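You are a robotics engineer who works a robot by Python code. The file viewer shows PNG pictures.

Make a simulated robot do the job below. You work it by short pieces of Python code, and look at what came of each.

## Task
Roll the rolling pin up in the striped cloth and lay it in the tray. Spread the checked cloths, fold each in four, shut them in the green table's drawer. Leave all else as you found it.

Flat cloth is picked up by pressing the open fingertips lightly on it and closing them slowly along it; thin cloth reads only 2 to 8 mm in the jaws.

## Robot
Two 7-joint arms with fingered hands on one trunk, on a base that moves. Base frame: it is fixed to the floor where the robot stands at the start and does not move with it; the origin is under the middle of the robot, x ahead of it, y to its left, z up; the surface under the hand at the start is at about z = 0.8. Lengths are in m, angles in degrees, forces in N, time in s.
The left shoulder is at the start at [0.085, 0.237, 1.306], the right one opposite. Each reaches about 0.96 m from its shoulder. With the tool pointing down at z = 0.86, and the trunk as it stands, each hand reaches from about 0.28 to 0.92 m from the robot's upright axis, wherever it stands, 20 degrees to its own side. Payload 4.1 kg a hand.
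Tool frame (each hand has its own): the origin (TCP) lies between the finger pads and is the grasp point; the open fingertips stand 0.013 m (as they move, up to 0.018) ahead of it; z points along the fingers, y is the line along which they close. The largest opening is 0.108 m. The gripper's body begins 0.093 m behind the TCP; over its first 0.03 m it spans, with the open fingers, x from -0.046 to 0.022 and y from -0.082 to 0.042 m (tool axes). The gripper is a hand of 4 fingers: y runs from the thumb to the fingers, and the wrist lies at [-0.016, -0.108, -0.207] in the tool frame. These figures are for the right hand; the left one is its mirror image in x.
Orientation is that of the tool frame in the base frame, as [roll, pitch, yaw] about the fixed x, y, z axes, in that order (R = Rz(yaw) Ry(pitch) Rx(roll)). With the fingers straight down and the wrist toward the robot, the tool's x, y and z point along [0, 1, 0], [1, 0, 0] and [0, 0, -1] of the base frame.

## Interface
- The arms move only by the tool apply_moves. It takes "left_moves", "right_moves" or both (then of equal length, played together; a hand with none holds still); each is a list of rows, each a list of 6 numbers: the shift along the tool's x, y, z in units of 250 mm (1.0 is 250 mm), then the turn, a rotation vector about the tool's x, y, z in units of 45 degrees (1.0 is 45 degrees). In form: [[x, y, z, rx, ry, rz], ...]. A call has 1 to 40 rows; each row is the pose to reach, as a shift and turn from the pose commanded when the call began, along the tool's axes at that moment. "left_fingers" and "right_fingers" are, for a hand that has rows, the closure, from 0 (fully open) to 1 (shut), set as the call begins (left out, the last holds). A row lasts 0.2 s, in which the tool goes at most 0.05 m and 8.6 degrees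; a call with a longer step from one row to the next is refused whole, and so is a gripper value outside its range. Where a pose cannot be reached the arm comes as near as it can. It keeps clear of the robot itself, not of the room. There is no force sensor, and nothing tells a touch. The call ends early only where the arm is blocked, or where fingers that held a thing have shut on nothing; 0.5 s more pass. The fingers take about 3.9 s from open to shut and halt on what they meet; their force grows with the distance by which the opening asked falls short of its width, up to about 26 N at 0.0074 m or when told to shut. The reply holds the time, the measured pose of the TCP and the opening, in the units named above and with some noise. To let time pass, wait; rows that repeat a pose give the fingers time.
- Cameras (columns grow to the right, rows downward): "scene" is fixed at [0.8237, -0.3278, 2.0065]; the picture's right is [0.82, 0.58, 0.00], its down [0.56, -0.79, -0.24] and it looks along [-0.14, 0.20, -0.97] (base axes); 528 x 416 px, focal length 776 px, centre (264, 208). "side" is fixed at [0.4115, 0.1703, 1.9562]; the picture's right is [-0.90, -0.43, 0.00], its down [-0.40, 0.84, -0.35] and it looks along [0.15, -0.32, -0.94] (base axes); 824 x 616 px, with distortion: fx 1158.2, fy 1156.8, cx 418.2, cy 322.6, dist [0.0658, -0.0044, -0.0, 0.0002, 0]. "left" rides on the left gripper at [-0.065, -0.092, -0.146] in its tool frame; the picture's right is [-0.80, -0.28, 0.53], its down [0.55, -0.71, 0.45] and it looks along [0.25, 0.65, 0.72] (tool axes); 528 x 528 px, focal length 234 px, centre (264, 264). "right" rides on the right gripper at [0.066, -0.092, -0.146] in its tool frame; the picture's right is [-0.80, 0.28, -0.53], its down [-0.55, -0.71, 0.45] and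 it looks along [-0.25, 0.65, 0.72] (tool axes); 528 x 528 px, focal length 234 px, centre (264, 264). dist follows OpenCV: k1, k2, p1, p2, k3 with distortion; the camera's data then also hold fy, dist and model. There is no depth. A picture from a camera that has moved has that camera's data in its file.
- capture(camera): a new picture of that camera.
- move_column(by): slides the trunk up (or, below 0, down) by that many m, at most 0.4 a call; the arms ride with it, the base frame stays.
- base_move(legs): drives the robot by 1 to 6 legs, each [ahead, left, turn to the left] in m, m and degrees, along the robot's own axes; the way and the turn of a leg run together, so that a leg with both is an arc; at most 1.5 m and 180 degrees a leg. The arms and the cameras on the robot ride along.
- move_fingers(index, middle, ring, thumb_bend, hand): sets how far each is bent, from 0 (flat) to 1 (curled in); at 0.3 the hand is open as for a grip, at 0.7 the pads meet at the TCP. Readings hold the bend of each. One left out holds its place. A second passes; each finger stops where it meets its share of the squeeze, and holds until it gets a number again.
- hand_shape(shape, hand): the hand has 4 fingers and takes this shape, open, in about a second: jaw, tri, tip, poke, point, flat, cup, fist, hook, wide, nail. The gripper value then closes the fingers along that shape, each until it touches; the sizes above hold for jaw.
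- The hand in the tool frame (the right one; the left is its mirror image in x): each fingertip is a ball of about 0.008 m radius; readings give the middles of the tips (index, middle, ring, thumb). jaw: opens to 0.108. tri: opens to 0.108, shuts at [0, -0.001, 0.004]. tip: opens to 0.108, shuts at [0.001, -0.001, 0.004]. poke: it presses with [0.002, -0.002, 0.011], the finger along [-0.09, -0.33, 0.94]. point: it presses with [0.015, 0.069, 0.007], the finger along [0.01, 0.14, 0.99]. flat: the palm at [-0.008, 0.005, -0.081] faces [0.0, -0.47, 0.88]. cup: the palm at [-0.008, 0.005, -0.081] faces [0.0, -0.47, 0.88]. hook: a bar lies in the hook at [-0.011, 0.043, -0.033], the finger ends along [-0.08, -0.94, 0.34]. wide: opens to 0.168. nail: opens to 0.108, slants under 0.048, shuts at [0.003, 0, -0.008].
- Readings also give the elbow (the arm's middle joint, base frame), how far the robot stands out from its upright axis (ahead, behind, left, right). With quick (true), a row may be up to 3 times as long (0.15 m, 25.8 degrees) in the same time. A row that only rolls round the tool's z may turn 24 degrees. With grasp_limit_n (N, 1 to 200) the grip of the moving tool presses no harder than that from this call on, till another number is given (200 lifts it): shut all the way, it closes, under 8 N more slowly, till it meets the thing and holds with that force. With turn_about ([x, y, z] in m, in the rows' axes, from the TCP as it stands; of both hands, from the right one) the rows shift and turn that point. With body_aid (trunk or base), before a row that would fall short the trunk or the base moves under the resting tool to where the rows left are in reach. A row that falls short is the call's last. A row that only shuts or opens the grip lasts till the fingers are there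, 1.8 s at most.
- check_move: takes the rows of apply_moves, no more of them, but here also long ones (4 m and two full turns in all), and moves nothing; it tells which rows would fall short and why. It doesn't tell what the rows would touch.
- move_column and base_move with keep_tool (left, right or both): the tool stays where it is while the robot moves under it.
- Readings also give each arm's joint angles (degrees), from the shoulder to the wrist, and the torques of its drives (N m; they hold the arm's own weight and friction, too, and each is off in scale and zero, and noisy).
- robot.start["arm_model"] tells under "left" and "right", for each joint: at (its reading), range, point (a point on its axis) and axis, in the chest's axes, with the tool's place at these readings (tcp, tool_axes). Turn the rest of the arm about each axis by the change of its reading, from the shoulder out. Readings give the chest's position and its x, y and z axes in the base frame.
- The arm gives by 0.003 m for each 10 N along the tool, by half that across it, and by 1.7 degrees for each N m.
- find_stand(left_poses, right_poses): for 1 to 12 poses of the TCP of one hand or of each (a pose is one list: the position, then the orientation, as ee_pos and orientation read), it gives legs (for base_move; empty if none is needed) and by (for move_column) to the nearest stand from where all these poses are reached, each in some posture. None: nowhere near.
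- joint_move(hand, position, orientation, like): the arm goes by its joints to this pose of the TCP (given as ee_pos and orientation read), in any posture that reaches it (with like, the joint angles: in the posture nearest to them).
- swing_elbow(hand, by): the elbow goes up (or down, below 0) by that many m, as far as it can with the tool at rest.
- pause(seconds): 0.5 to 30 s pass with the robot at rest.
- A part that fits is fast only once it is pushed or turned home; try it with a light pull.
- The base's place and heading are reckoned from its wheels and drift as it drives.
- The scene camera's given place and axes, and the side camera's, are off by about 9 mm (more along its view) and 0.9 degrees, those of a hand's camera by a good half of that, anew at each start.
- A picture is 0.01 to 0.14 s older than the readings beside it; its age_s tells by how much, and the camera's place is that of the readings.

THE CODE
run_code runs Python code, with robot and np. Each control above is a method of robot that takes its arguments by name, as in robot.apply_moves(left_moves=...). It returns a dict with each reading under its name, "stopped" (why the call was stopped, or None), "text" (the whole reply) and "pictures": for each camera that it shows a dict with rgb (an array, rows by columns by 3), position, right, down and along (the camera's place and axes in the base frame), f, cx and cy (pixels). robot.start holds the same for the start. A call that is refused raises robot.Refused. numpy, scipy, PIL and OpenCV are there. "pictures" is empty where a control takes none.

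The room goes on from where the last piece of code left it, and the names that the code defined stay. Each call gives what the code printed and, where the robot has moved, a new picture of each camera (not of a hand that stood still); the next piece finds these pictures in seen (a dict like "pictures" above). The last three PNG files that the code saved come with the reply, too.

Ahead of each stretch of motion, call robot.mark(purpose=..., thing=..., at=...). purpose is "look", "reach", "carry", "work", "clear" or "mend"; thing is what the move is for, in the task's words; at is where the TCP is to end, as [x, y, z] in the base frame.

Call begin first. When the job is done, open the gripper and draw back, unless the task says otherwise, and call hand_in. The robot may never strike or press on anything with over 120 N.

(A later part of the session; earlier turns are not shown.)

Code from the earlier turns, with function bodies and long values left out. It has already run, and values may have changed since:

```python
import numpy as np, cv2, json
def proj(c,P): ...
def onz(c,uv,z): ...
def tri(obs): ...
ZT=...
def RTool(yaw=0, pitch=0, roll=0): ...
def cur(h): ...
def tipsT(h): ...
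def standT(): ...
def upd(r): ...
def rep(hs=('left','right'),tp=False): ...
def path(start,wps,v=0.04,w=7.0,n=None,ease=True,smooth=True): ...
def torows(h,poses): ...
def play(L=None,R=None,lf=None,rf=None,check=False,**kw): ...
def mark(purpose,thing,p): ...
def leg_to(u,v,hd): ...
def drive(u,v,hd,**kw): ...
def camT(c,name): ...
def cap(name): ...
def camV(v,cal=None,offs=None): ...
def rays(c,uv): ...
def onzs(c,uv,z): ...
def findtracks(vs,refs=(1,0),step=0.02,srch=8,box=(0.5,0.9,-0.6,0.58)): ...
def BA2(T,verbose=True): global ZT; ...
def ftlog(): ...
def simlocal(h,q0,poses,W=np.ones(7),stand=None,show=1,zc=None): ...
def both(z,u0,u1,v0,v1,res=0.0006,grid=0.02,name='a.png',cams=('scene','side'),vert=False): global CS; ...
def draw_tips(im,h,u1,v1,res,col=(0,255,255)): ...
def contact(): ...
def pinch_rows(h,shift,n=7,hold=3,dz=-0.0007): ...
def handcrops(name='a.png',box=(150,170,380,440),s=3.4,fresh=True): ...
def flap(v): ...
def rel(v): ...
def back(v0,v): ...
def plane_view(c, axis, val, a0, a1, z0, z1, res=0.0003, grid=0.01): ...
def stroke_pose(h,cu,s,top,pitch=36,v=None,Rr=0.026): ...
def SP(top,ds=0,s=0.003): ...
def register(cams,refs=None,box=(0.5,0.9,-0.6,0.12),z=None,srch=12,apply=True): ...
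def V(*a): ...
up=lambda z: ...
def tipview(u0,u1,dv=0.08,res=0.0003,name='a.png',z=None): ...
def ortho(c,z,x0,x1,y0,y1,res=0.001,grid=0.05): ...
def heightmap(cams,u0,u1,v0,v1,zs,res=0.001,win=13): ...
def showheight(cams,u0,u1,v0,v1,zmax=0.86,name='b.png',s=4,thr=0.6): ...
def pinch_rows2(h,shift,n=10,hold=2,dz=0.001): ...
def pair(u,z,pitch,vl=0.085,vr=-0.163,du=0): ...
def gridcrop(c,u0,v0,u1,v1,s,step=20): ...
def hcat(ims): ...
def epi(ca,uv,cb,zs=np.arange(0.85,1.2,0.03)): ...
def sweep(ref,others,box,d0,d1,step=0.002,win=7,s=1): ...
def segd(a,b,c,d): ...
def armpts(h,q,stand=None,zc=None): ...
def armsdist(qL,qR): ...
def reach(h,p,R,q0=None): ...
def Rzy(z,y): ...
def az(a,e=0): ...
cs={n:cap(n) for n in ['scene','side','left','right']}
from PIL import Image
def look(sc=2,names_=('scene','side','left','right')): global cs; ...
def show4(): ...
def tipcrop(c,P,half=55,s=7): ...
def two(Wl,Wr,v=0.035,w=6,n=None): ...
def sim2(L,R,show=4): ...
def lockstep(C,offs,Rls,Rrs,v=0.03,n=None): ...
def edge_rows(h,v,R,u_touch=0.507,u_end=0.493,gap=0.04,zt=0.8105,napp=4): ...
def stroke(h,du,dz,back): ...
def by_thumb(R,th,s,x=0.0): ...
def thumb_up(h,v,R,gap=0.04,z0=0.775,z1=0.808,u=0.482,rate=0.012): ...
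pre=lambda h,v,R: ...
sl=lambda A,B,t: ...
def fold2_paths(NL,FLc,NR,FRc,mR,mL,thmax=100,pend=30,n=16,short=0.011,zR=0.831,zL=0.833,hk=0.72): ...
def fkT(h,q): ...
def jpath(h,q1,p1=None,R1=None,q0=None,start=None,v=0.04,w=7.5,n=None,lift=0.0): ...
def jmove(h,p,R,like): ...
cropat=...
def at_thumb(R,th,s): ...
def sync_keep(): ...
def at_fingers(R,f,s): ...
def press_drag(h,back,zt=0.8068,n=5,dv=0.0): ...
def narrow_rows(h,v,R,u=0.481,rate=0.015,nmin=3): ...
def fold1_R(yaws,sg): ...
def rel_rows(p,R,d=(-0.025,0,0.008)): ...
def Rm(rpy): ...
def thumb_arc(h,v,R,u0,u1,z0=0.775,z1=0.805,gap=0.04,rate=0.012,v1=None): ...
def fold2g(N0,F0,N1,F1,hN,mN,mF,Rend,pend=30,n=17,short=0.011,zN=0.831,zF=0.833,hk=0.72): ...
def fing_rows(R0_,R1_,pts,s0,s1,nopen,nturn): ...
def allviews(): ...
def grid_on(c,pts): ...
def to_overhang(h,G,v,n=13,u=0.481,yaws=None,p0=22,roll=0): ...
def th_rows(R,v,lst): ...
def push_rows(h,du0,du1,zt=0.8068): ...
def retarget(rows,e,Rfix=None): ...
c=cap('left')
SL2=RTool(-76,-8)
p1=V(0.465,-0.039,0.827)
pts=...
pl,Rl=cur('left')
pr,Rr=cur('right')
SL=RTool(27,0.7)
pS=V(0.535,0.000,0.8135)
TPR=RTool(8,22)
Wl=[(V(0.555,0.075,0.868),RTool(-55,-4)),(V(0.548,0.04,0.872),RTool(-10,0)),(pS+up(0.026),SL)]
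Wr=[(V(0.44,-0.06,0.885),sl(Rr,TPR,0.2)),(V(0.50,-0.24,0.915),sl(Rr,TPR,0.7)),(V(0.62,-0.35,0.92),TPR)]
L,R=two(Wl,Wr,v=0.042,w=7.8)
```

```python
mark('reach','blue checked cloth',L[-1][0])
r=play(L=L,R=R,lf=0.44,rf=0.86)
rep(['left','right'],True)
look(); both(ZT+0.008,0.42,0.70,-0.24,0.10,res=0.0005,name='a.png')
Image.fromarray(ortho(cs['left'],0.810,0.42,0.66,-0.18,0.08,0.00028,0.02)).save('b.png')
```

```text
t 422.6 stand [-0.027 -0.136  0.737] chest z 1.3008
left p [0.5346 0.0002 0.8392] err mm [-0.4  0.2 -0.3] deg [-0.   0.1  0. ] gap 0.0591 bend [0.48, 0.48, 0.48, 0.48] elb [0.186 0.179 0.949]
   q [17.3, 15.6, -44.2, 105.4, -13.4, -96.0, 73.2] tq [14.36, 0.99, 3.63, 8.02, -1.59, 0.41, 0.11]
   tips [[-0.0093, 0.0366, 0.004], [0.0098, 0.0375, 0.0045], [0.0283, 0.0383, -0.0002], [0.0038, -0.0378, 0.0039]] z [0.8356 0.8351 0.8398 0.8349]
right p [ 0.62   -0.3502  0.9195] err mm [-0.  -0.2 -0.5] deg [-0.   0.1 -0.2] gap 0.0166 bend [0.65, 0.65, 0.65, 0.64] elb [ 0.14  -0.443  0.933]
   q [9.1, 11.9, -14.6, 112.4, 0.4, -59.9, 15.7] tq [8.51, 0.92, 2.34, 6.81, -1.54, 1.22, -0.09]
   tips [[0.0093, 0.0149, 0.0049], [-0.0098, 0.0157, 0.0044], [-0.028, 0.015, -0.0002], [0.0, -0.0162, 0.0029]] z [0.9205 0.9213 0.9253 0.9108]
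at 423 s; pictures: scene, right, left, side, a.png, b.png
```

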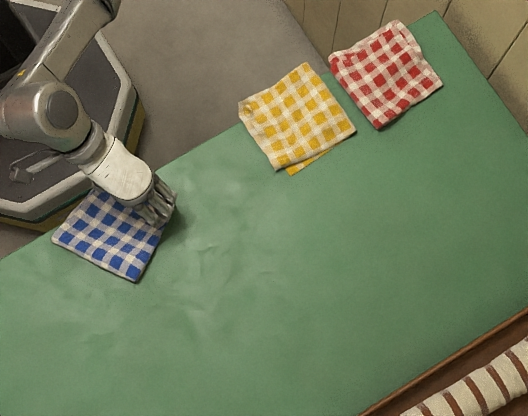

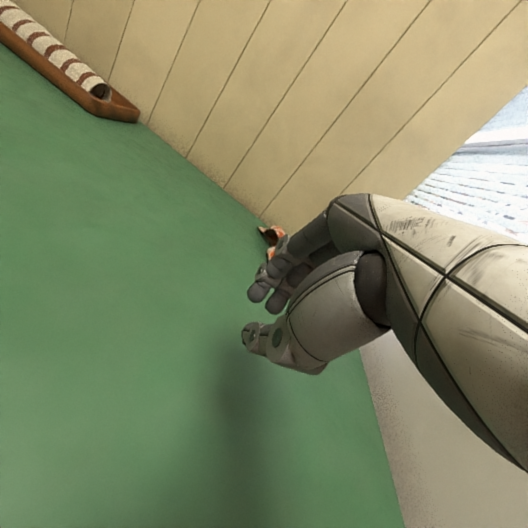

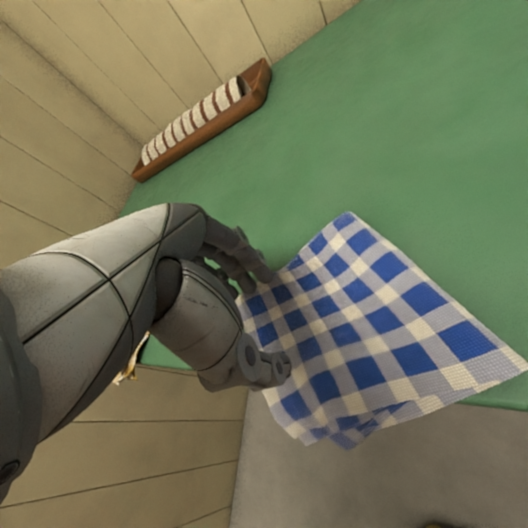

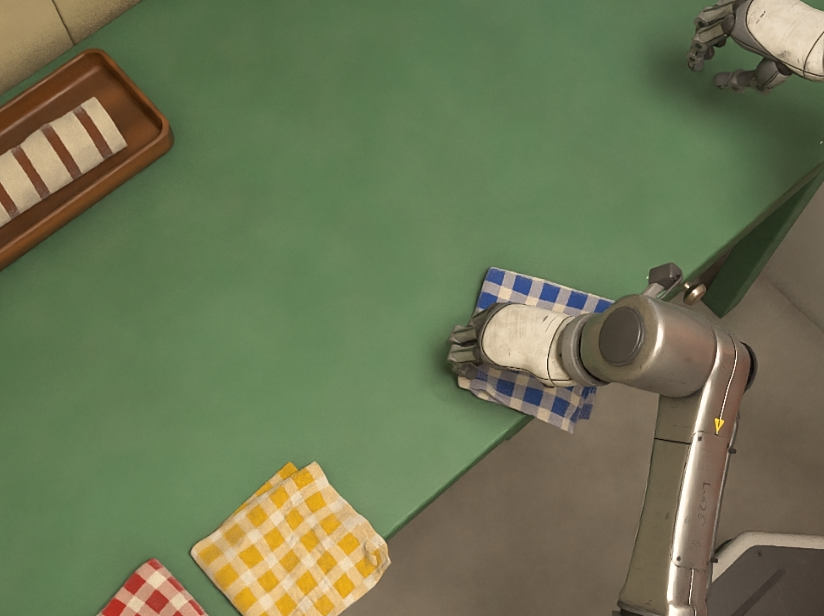

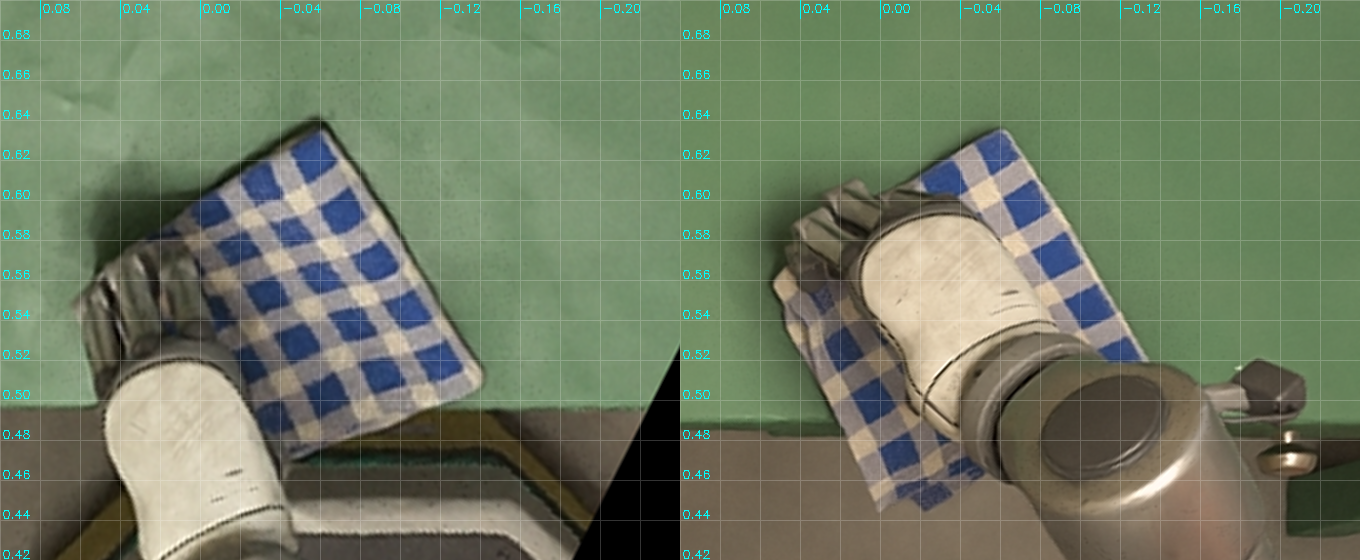

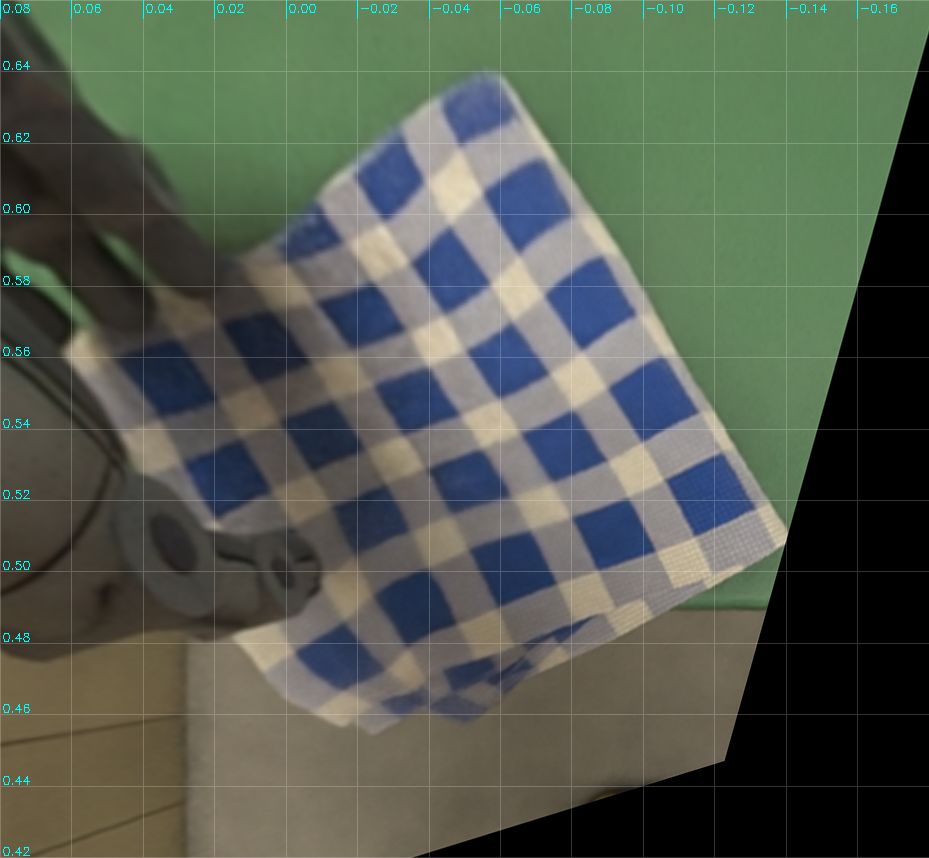

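```python
SE=RTool(0,0.7); pE=V(0.554,0.160,0.8135)
La=path(cur('left'),[(pS,SL)],n=3)+[(pS,SL)]
Lb=path((pS,SL),[(V(0.549,0.05,0.8135),sl(SL,SE,0.5)),(V(0.554,0.11,0.8135),sl(SL,SE,0.92)),(pE,SE)],v=0.024,w=4.5)
L=La+Lb
print(len(L)); sim2(L,None,show=4)
r=play(L=L,check=True)
if 'every row is in reach' in r['text']:
    mark('carry','blue checked cloth',L[-1][0])
    r=play(L=L)
    rep(['left'],True)
    look(); both(ZT+0.008,0.42,0.70,-0.04,0.38,res=0.0006,name='a.png')
```

```text
14
0 [0.535 0.    0.831] err 0.000 [ 18  15 -45 103 -13 -94  74] elb [0.183 0.177 0.95 ]
4 [0.538 0.007 0.814] err 0.000 [ 17  17 -45 101 -12 -90  73] elb [0.178 0.187 0.951]
8 [0.552 0.072 0.814] err 0.000 [ 16  29 -42 106   0 -76  60] elb [0.169 0.269 0.977]
12 [0.554 0.153 0.814] err 0.000 [ 14  41 -39 107  12 -63  50] elb [0.149 0.337 1.015]
13 [0.554 0.16  0.814] err 0.000 [ 13  42 -38 107  13 -62  50] elb [0.147 0.342 1.018]
min arm dist 0.343
every row is in reach
left fingertips at the last pose, as now bent (base frame): [[0.6, -0.1, 0.81], [0.608, -0.083, 0.81], [0.615, -0.066, 0.814], [0.536, -0.059, 0.81]]
t 425.9 stand [-0.027 -0.136  0.737] chest z 1.3013
left p [0.5534 0.1604 0.8146] err mm [-0.6  0.4  1.1] deg [0.1 0.2 0.4] gap 0.0596 bend [0.48, 0.47, 0.48, 0.48] elb [0.148 0.345 1.018]
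   q [12.1, 42.5, -37.9, 108.2, 12.3, -63.1, 50.7] tq [12.8, 9.65, 6.09, 4.49, -1.39, 0.31, 0.12]
   tips [[-0.0093, 0.0366, 0.004], [0.0089, 0.0383, 0.0031], [0.0283, 0.0383, -0.0002], [0.0041, -0.0371, 0.0032]] z [0.8109 0.8118 0.8152 0.8111]
at 426 s; pictures: scene, left, side, a.png
```

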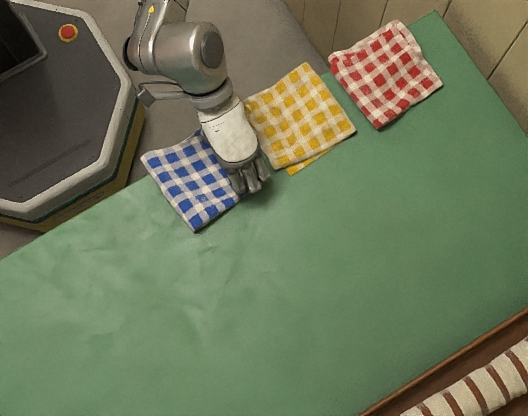

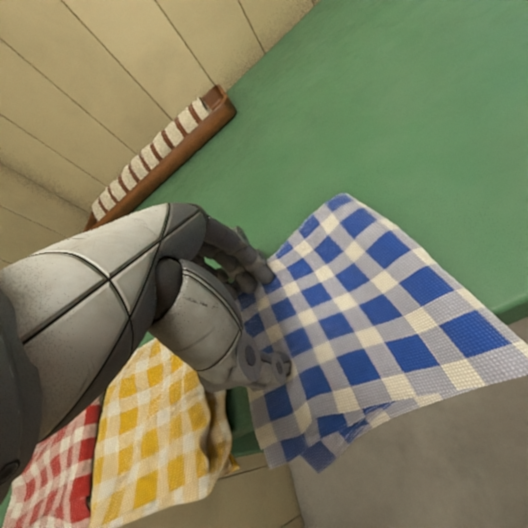

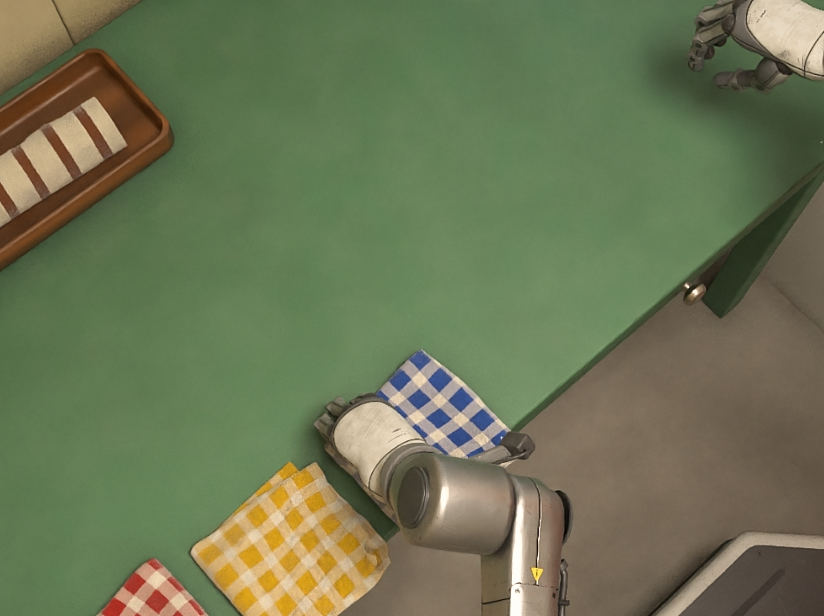

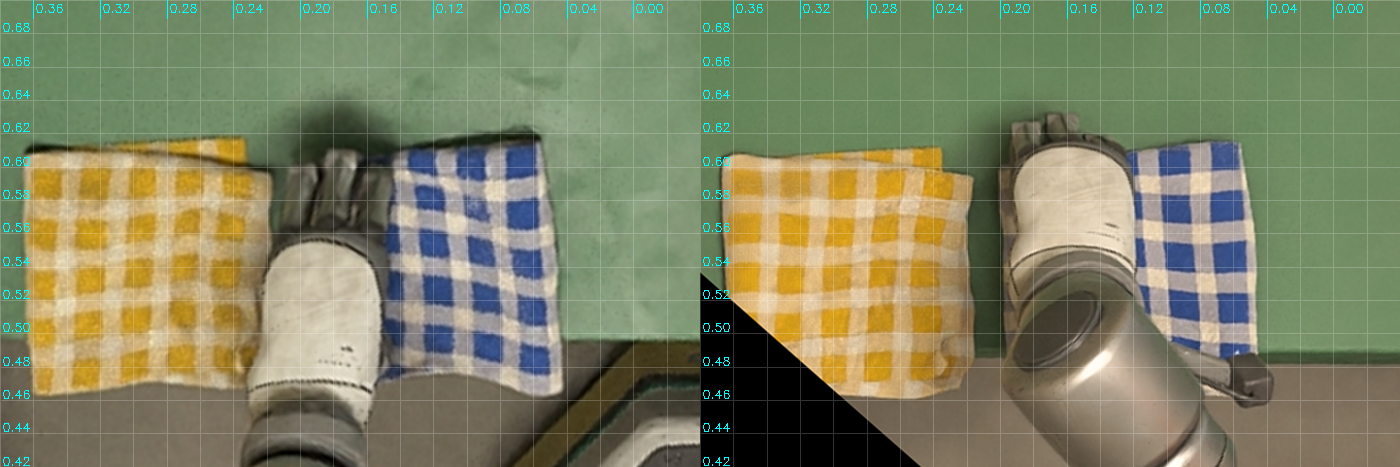

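```python
pl,Rl=cur('left'); pr,Rr=cur('right')
AL=RTool(-22,16); AR=RTool(4,16)
Wl=[(pl+V(0,-0.002,0.025),Rl),(V(0.59,0.05,0.895),sl(Rl,AL,0.45)),(V(0.68,-0.15,0.925),AL)]
Wr=[(V(0.70,-0.43,0.93),AR)]
L,R=two(Wl,Wr,v=0.045,w=7.5)
print(len(L)); sim2(L,R,show=3)
r=play(L=L,R=R,check=True)
if 'every row is in reach' in r['text']:
    mark('reach','orange checked cloth',V(0.90,-0.43,0.93))
    r=play(L=L,R=R,lf=0.86)
    rep(['left','right'])
    look(); REFO=dict(cs)
    r=drive(0.17,-0.136,0.5); print(r['stopped'])
    rep(['left','right'])
    look()
    Image.fromarray(np.hstack([cs['left']['rgb'],cs['right']['rgb']])).resize((1584,792),Image.LANCZOS).save('c.png')
    Image.fromarray(np.hstack([ortho(cs[k],0.808,0.88,1.18,-0.62,-0.24,0.0005,0.02) for k in ['left','right']])).save('a.png')
```

```text
10
0 [0.554 0.158 0.837] err 0.000 [ 14  43 -38 110  15 -66  50] elb [0.152 0.348 1.026]
3 [0.589 0.052 0.894] err 0.000 [ 23  37 -42 112  12 -68  48] elb [0.206 0.308 1.019]
6 [ 0.639 -0.066  0.919] err 0.000 [ 32  26 -48 103   8 -65  47] elb [0.271 0.231 1.017]
9 [ 0.68  -0.15   0.925] err 0.000 [ 39  17 -51  90   7 -58  46] elb [0.31  0.168 1.029]
0 [ 0.625 -0.355  0.921] err 0.000 [ 10  13 -14 111   1 -60  16] elb [ 0.147 -0.446  0.937]
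3 [ 0.653 -0.383  0.924] err 0.000 [ 14  15 -11 106   5 -61  16] elb [ 0.176 -0.46   0.949]
6 [ 0.68  -0.41   0.928] err 0.000 [ 19  17  -9 101   9 -62  15] elb [ 0.205 -0.473  0.964]
9 [ 0.7  -0.43  0.93] err 0.000 [ 22  19  -8  97  11 -63  15] elb [ 0.225 -0.481  0.976]
min arm dist 0.287
every row is in reach
left fingertips at the last pose, as now bent (base frame): [[0.583, -0.444, 0.931], [0.597, -0.432, 0.932], [0.61, -0.418, 0.936], [0.542, -0.384, 0.913]]
right fingertips at the last pose, as now bent (base frame): [[0.49, -0.674, 0.931], [0.483, -0.692, 0.931], [0.476, -0.709, 0.934], [0.458, -0.673, 0.923]]
t 428.5 stand [-0.027 -0.136  0.737] chest z 1.3008
left p [ 0.6798 -0.1496  0.9248] err mm [-0.2  0.4 -0.2] deg [0.3 0.1 0.3] gap 0.0145 bend [0.64, 0.64, 0.64, 0.65] elb [0.314 0.172 1.026]
   q [38.8, 18.3, -51.1, 92.4, 5.9, -59.5, 46.6] tq [20.78, 1.79, 6.13, 7.24, -1.51, 0.94, 0.16]
right p [ 0.7003 -0.4312  0.9298] err mm [ 0.3 -1.2 -0.2] deg [ 0.1 -0.2 -0.3] gap 0.0166 bend [0.65, 0.65, 0.65, 0.64] elb [ 0.223 -0.481  0.974]
   q [21.3, 18.8, -8.2, 98.0, 10.9, -62.9, 14.7] tq [11.81, 4.09, 3.48, 6.34, -1.6, 1.16, -0.08]
None
t 430.8 stand [ 0.172 -0.135 -0.363] chest z 1.3008
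left p [ 0.8776 -0.1549  0.9251] err mm [0. 0. 0.] deg [0. 0. 0.] gap 0.0145 bend [0.64, 0.64, 0.64, 0.65] elb [0.513 0.169 1.026]
   q [38.8, 18.3, -51.1, 92.3, 5.9, -59.4, 46.6] tq [21.43, 1.66, 6.43, 6.49, -1.5, 0.84, 0.15]
right p [ 0.8958 -0.4362  0.9301] err mm [0. 0. 0.] deg [0. 0. 0.] gap 0.0166 bend [0.65, 0.65, 0.65, 0.64] elb [ 0.419 -0.483  0.973]
   q [21.3, 18.8, -8.2, 98.1, 10.9, -62.9, 14.7] tq [11.75, 4.46, 3.47, 6.31, -1.56, 1.19, -0.04]
at 431 s; pictures: scene, right, left, side, c.png, a.png
```

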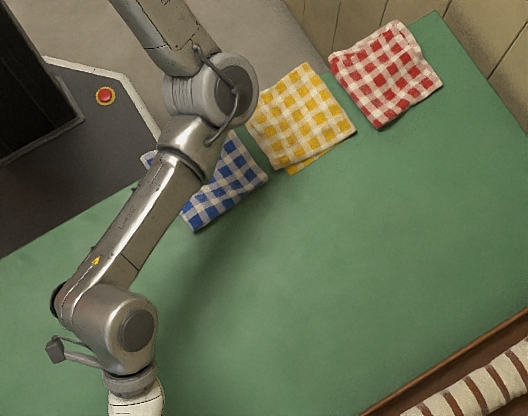

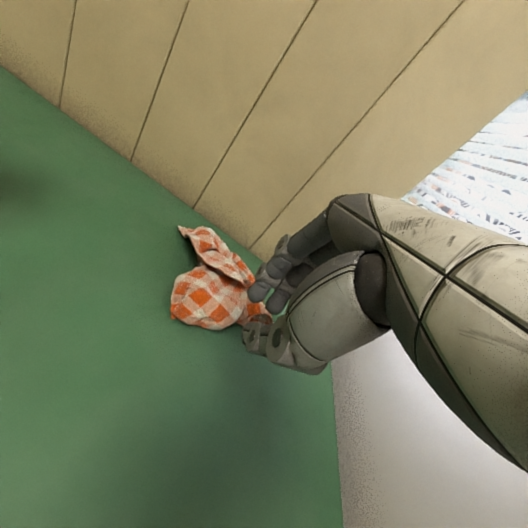

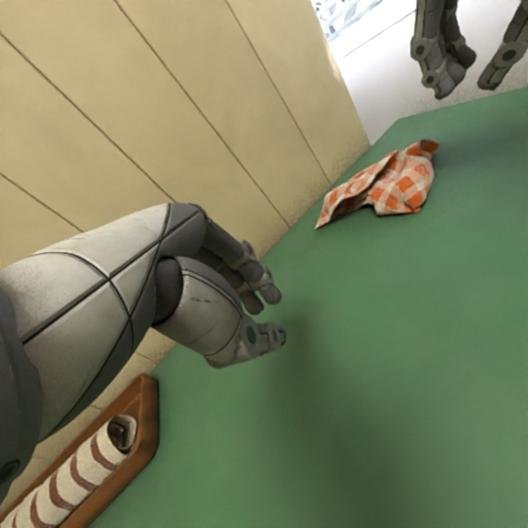

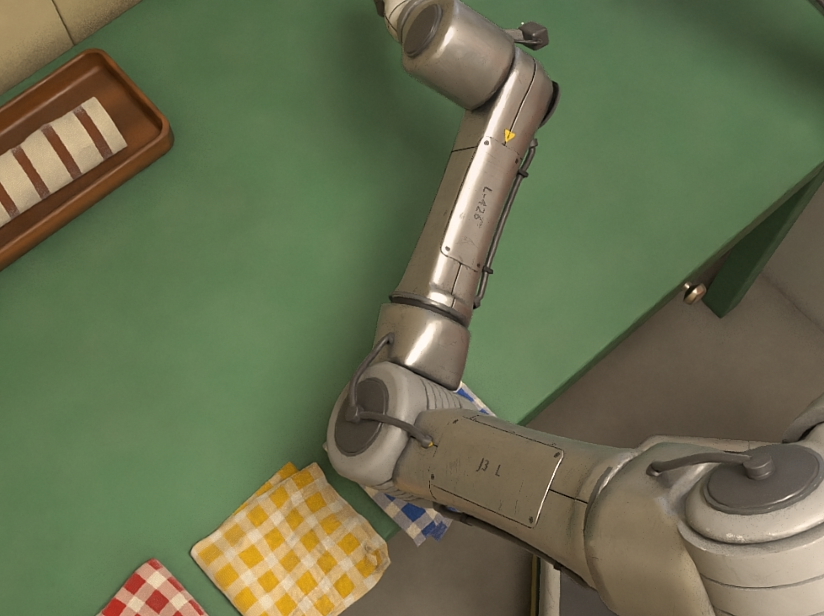

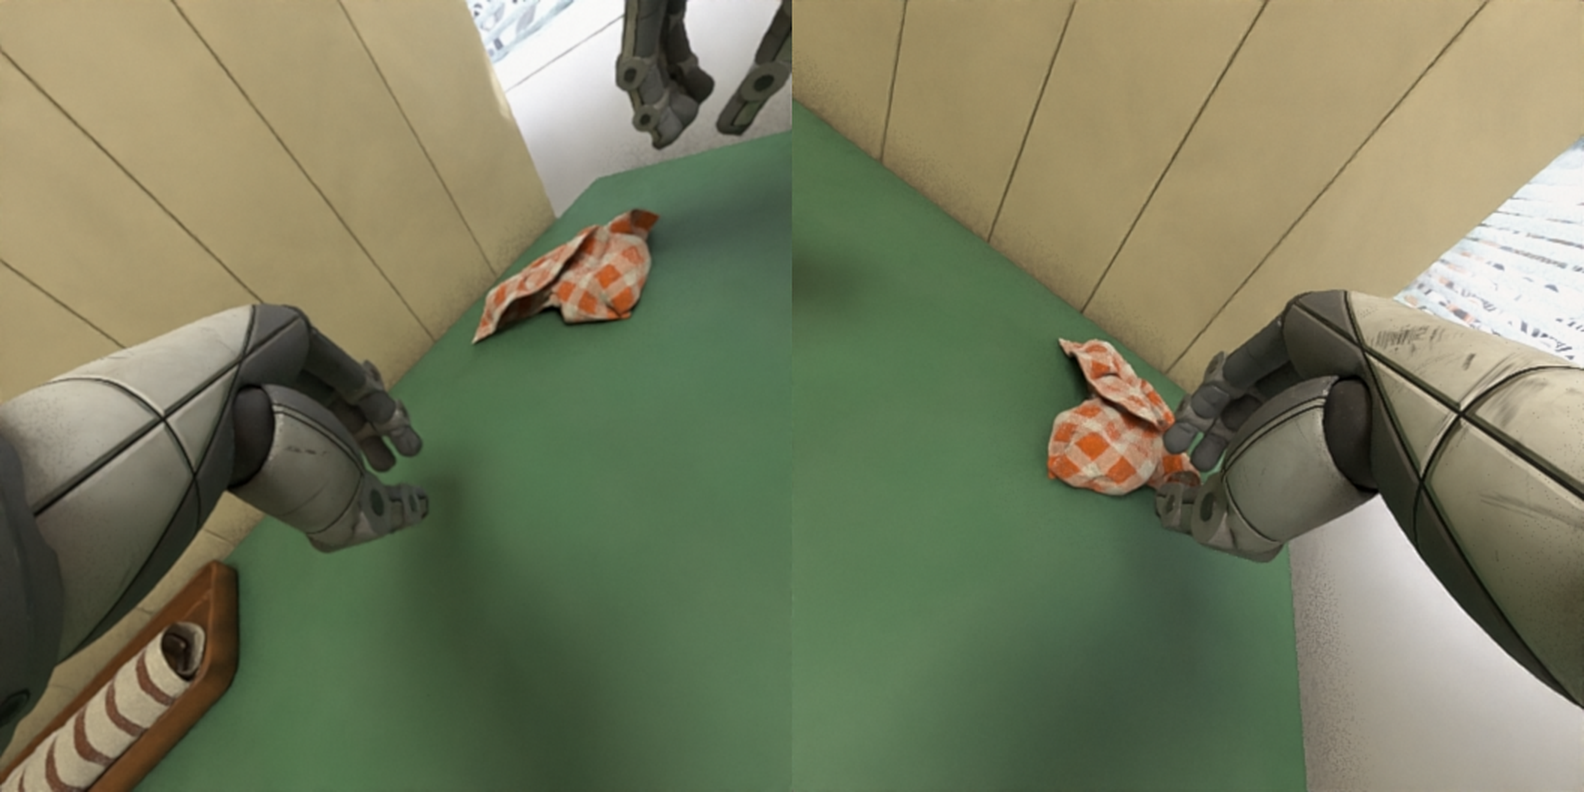

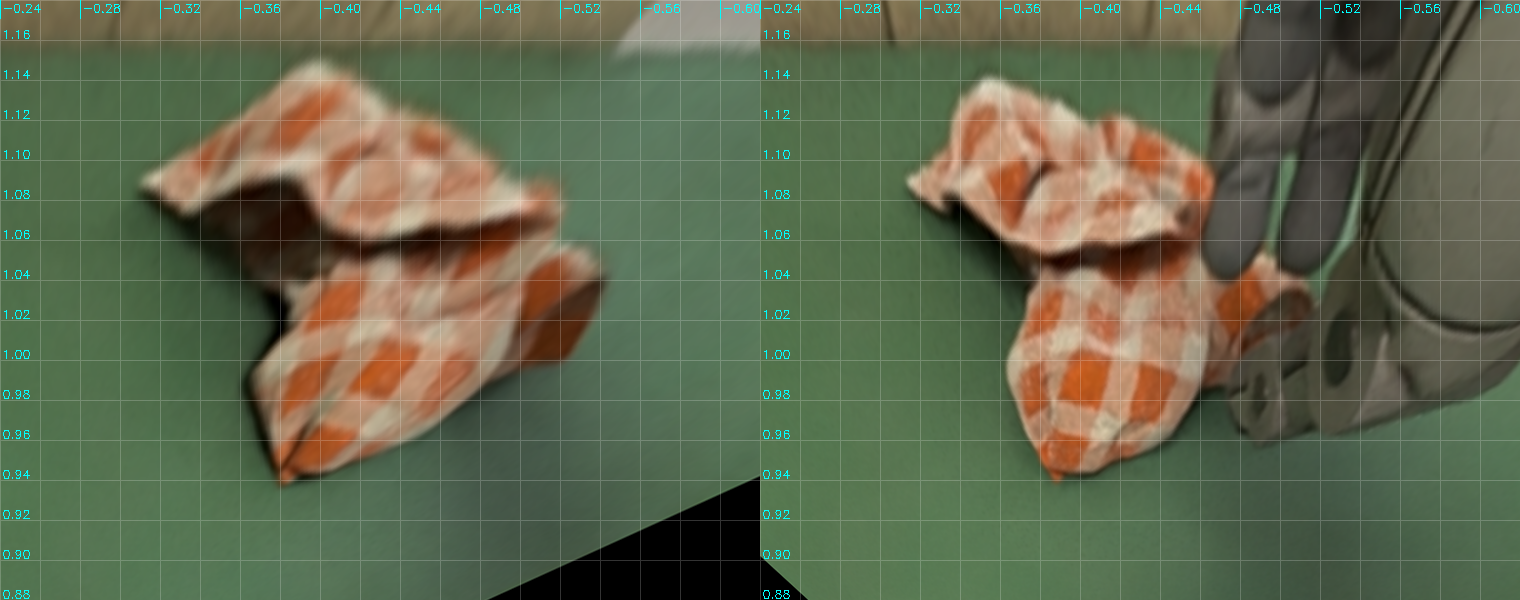

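```python
def avgcap(name,n=4):
    cc=[cap(name) for _ in range(n)]; c=dict(cc[0]); c['rgb']=np.mean([x['rgb'].astype(float) for x in cc],0).astype('u1'); return c
cl=avgcap('left'); cr=avgcap('right')
Image.fromarray(gridcrop(cl,305,125,450,240,9,10)).save('a.png')
Image.fromarray(gridcrop(cr,160,215,285,340,8,10)).save('b.png')
```

```text
at 431 s; pictures: a.png, b.png
```

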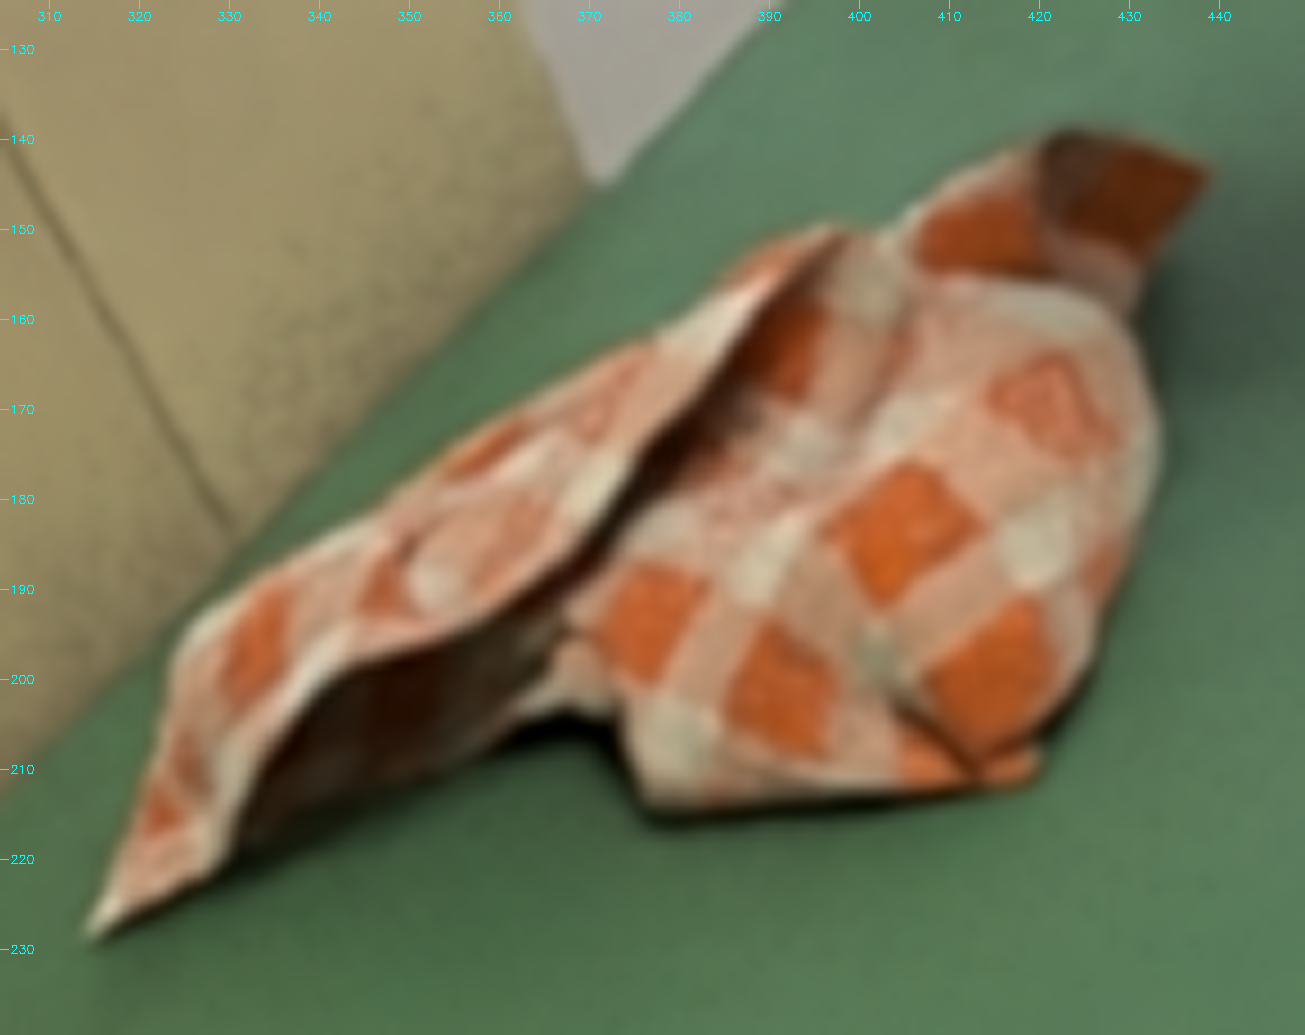

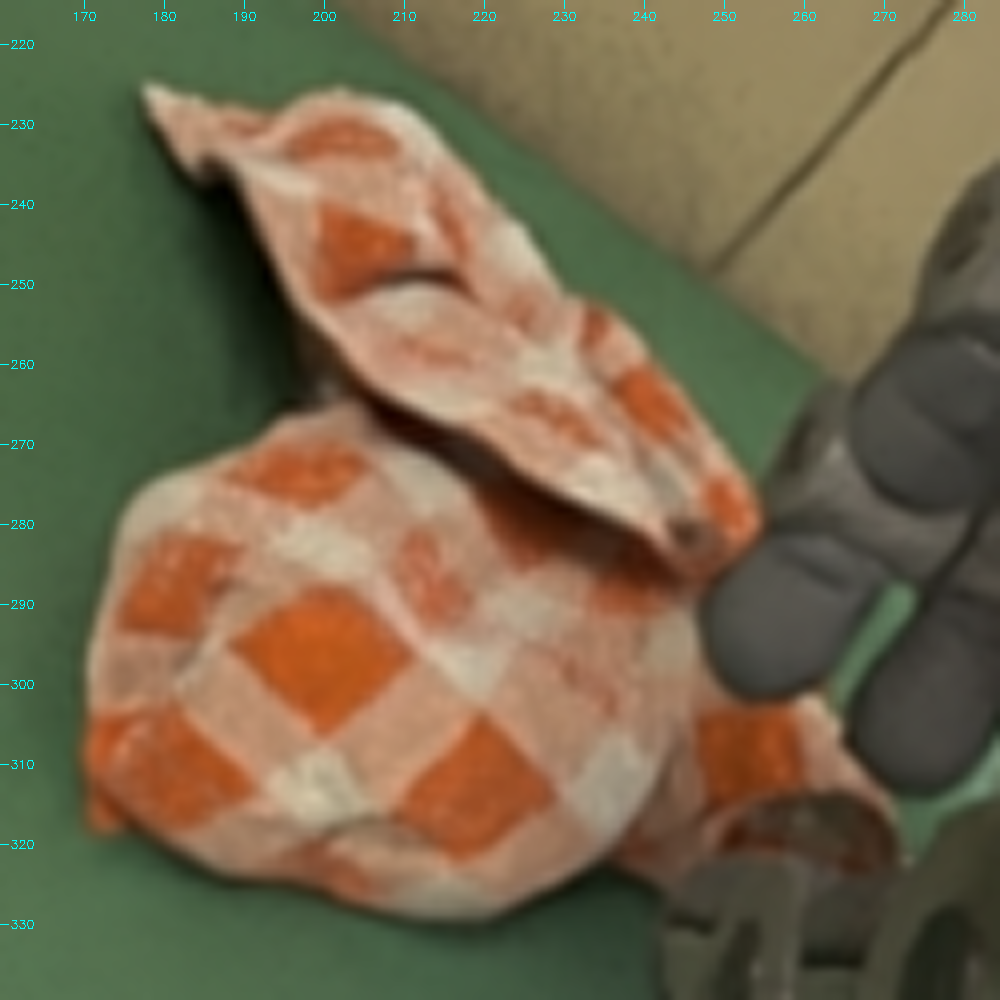

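```python
for nm,a_,b_ in [('A',(314,229),(177.5,225.3)),('A2',(329,220),(184.5,237)),('C',(420,210),(171.5,318)),('hemtop',(341,199.5),(198,253)),('hemmid',(370,185),(228,275)),('hemend',(398,151),(247,286)),('sq',(405,183),(200,297)),('white',(327,194),(209,229))]:
    p_,e=tri([(cl,a_),(cr,b_)]); print(nm,np.round(p_,3),e)
for z in (0.805,0.82,0.835): print(onz(cl,(439,144),z))
for k,c_ in REFO.items():
    if k=='left': Image.fromarray(cropat(c_,V(1.03,-0.42,0.81),50,9)).save('a.png')
```

```text
A [ 1.096 -0.312  0.803] [array([0.1, 0. ]), array([ 0.1, -0.1])]
A2 [ 1.071 -0.334  0.81 ] [array([-0.2, -0.1]), array([-0.1,  0.2])]
C [ 0.943 -0.388  0.803] [array([-0.3, -0.1]), array([-0.2,  0.4])]
hemtop [ 1.049 -0.364  0.827] [array([3.9, 2.3]), array([ 2.3, -4.7])]
hemmid [ 1.05  -0.421  0.814] [array([-0.5, -0.3]), array([-0.3,  0.5])]
hemend [ 0.996 -0.44   0.86 ] [array([-1. , -0.6]), array([-0.6,  1.2])]
sq [ 0.962 -0.4    0.838] [array([0.1, 0.1]), array([ 0.1, -0.1])]
white [ 1.073 -0.357  0.848] [array([0.2, 0.2]), array([ 0.2, -0.3])]
[ 1.0035 -0.5268  0.805 ]
[ 0.9863 -0.5041  0.82  ]
[ 0.9691 -0.4814  0.835 ]
at 431 s; pictures: a.png
```

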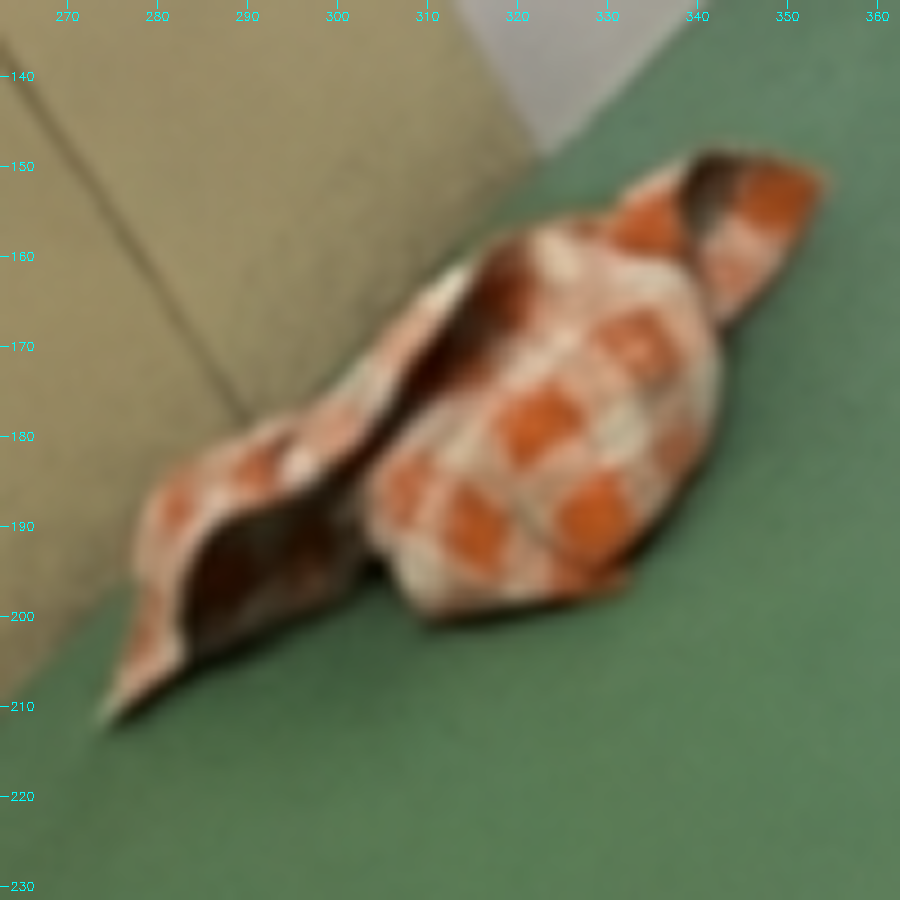

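```python
tA=V(1.083,-0.328,0.8085)
for pit,yaw in [(22,8),(30,8)]:
    TPR=RTool(yaw,pit); pR=at_thumb(TPR,tA,0.0155)
    R=path(cur('right'),[(V(1.02,-0.345,0.905),TPR),(pR+V(-0.003,0.004,0.035),TPR),(pR,TPR)],v=0.03)
    sim2(None,R,show=4)
    r=play(R=R,check=True)
```

```text
0 [ 0.906 -0.426  0.93 ] err 0.000 [ 23  18  -9  95  10 -61  15] elb [ 0.428 -0.475  0.978]
4 [ 0.99  -0.36   0.914] err 0.000 [ 34  12 -12  74   7 -47  15] elb [ 0.488 -0.427  1.006]
8 [ 1.081 -0.325  0.871] err 0.000 [ 54   7 -14  30  11 -21  13] elb [ 0.577 -0.362  1.098]
11 [ 1.096 -0.326  0.817] err 1.099 [ 170  147 -147    2 -147 -115   14] elb [ 0.226 -0.722  1.209]
min arm dist 0.222
right hand would fall short: row 10, 11, 12 (row 10: the arm is stretched; short by 0.007 m and 0.0 degrees; the last pose is in reach with the trunk moved by -0.05 m; with body_aid the robot looks for a place from which the rows are in reach)
right fingertips at the last pose, as now bent (base frame): [[0.895, -0.732, 0.819], [0.89, -0.751, 0.819], [0.884, -0.768, 0.823], [0.864, -0.733, 0.809]]
0 [ 0.906 -0.426  0.93 ] err 0.000 [ 23  18  -9  95  10 -60  15] elb [ 0.425 -0.475  0.977]
4 [ 0.99  -0.36   0.915] err 0.000 [ 31  11 -11  76   4 -40  15] elb [ 0.471 -0.423  0.993]
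8 [ 1.08  -0.325  0.872] err 0.000 [ 49   5  -8  34   2 -13  14] elb [ 0.557 -0.362  1.071]
11 [ 1.095 -0.326  0.819] err 0.205 [ 46  27 -33  55 -11 -22  69] elb [ 0.546 -0.491  1.087]
min arm dist 0.218
right hand would fall short: row 11, 12 (row 11: the arm is stretched; short by 0.019 m and 0.0 degrees; the last pose is in reach with the trunk moved by -0.15 m; with body_aid the robot looks for a place from which the rows are in reach)
right fingertips at the last pose, as now bent (base frame): [[0.893, -0.732, 0.823], [0.888, -0.75, 0.823], [0.882, -0.767, 0.827], [0.864, -0.734, 0.809]]
at 431 s; pictures: scene, side
```

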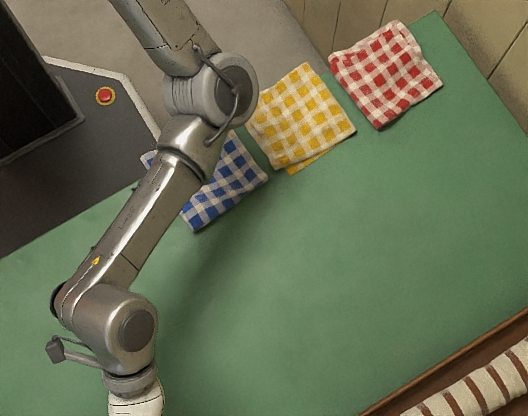

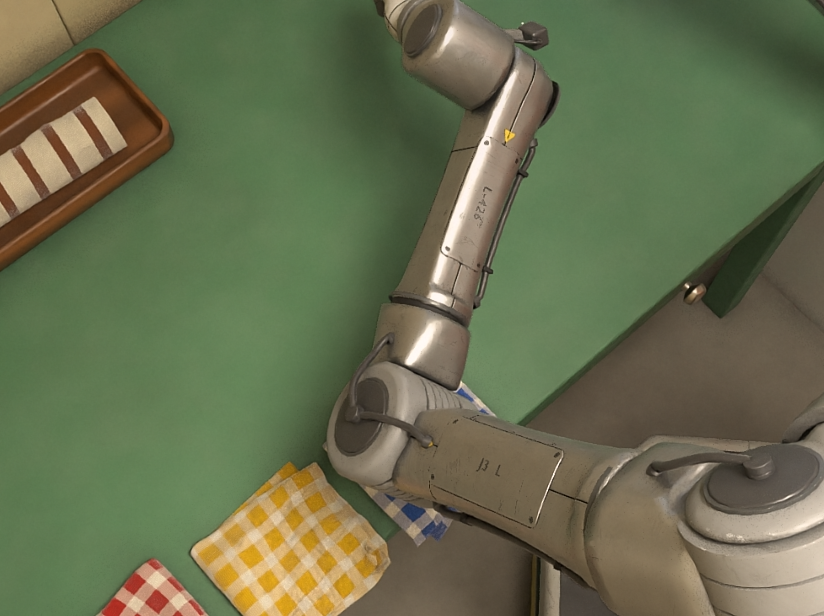

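```python
mark('reach','orange checked cloth',tA)
r=drive(0.242,-0.135,0.0); print(r['stopped']); print(standT())
look(); cl2=avgcap('left'); cr2=avgcap('right')
print(proj(cl2,V(1.096,-0.312,0.803)),proj(cr2,V(1.096,-0.312,0.803)))
Image.fromarray(np.hstack([ortho(c_,0.804,1.0,1.16,-0.42,-0.26,0.00025,0.01) for c_ in (cl2,cr2)])).save('a.png')
Image.fromarray(cropat(cr2,V(1.02,-0.41,0.82),95,5,20)).save('b.png')
Image.fromarray(cropat(cl2,V(1.02,-0.41,0.82),85,6,20)).save('c.png')
```

```text
None
[ 0.2458 -0.1375  0.0372]
(array([342.3818, 234.1637]), array(0.3794)) (array([156.3742, 247.6759]), array(0.32))
at 432 s; pictures: scene, right, left, side, a.png, b.png, c.png
```

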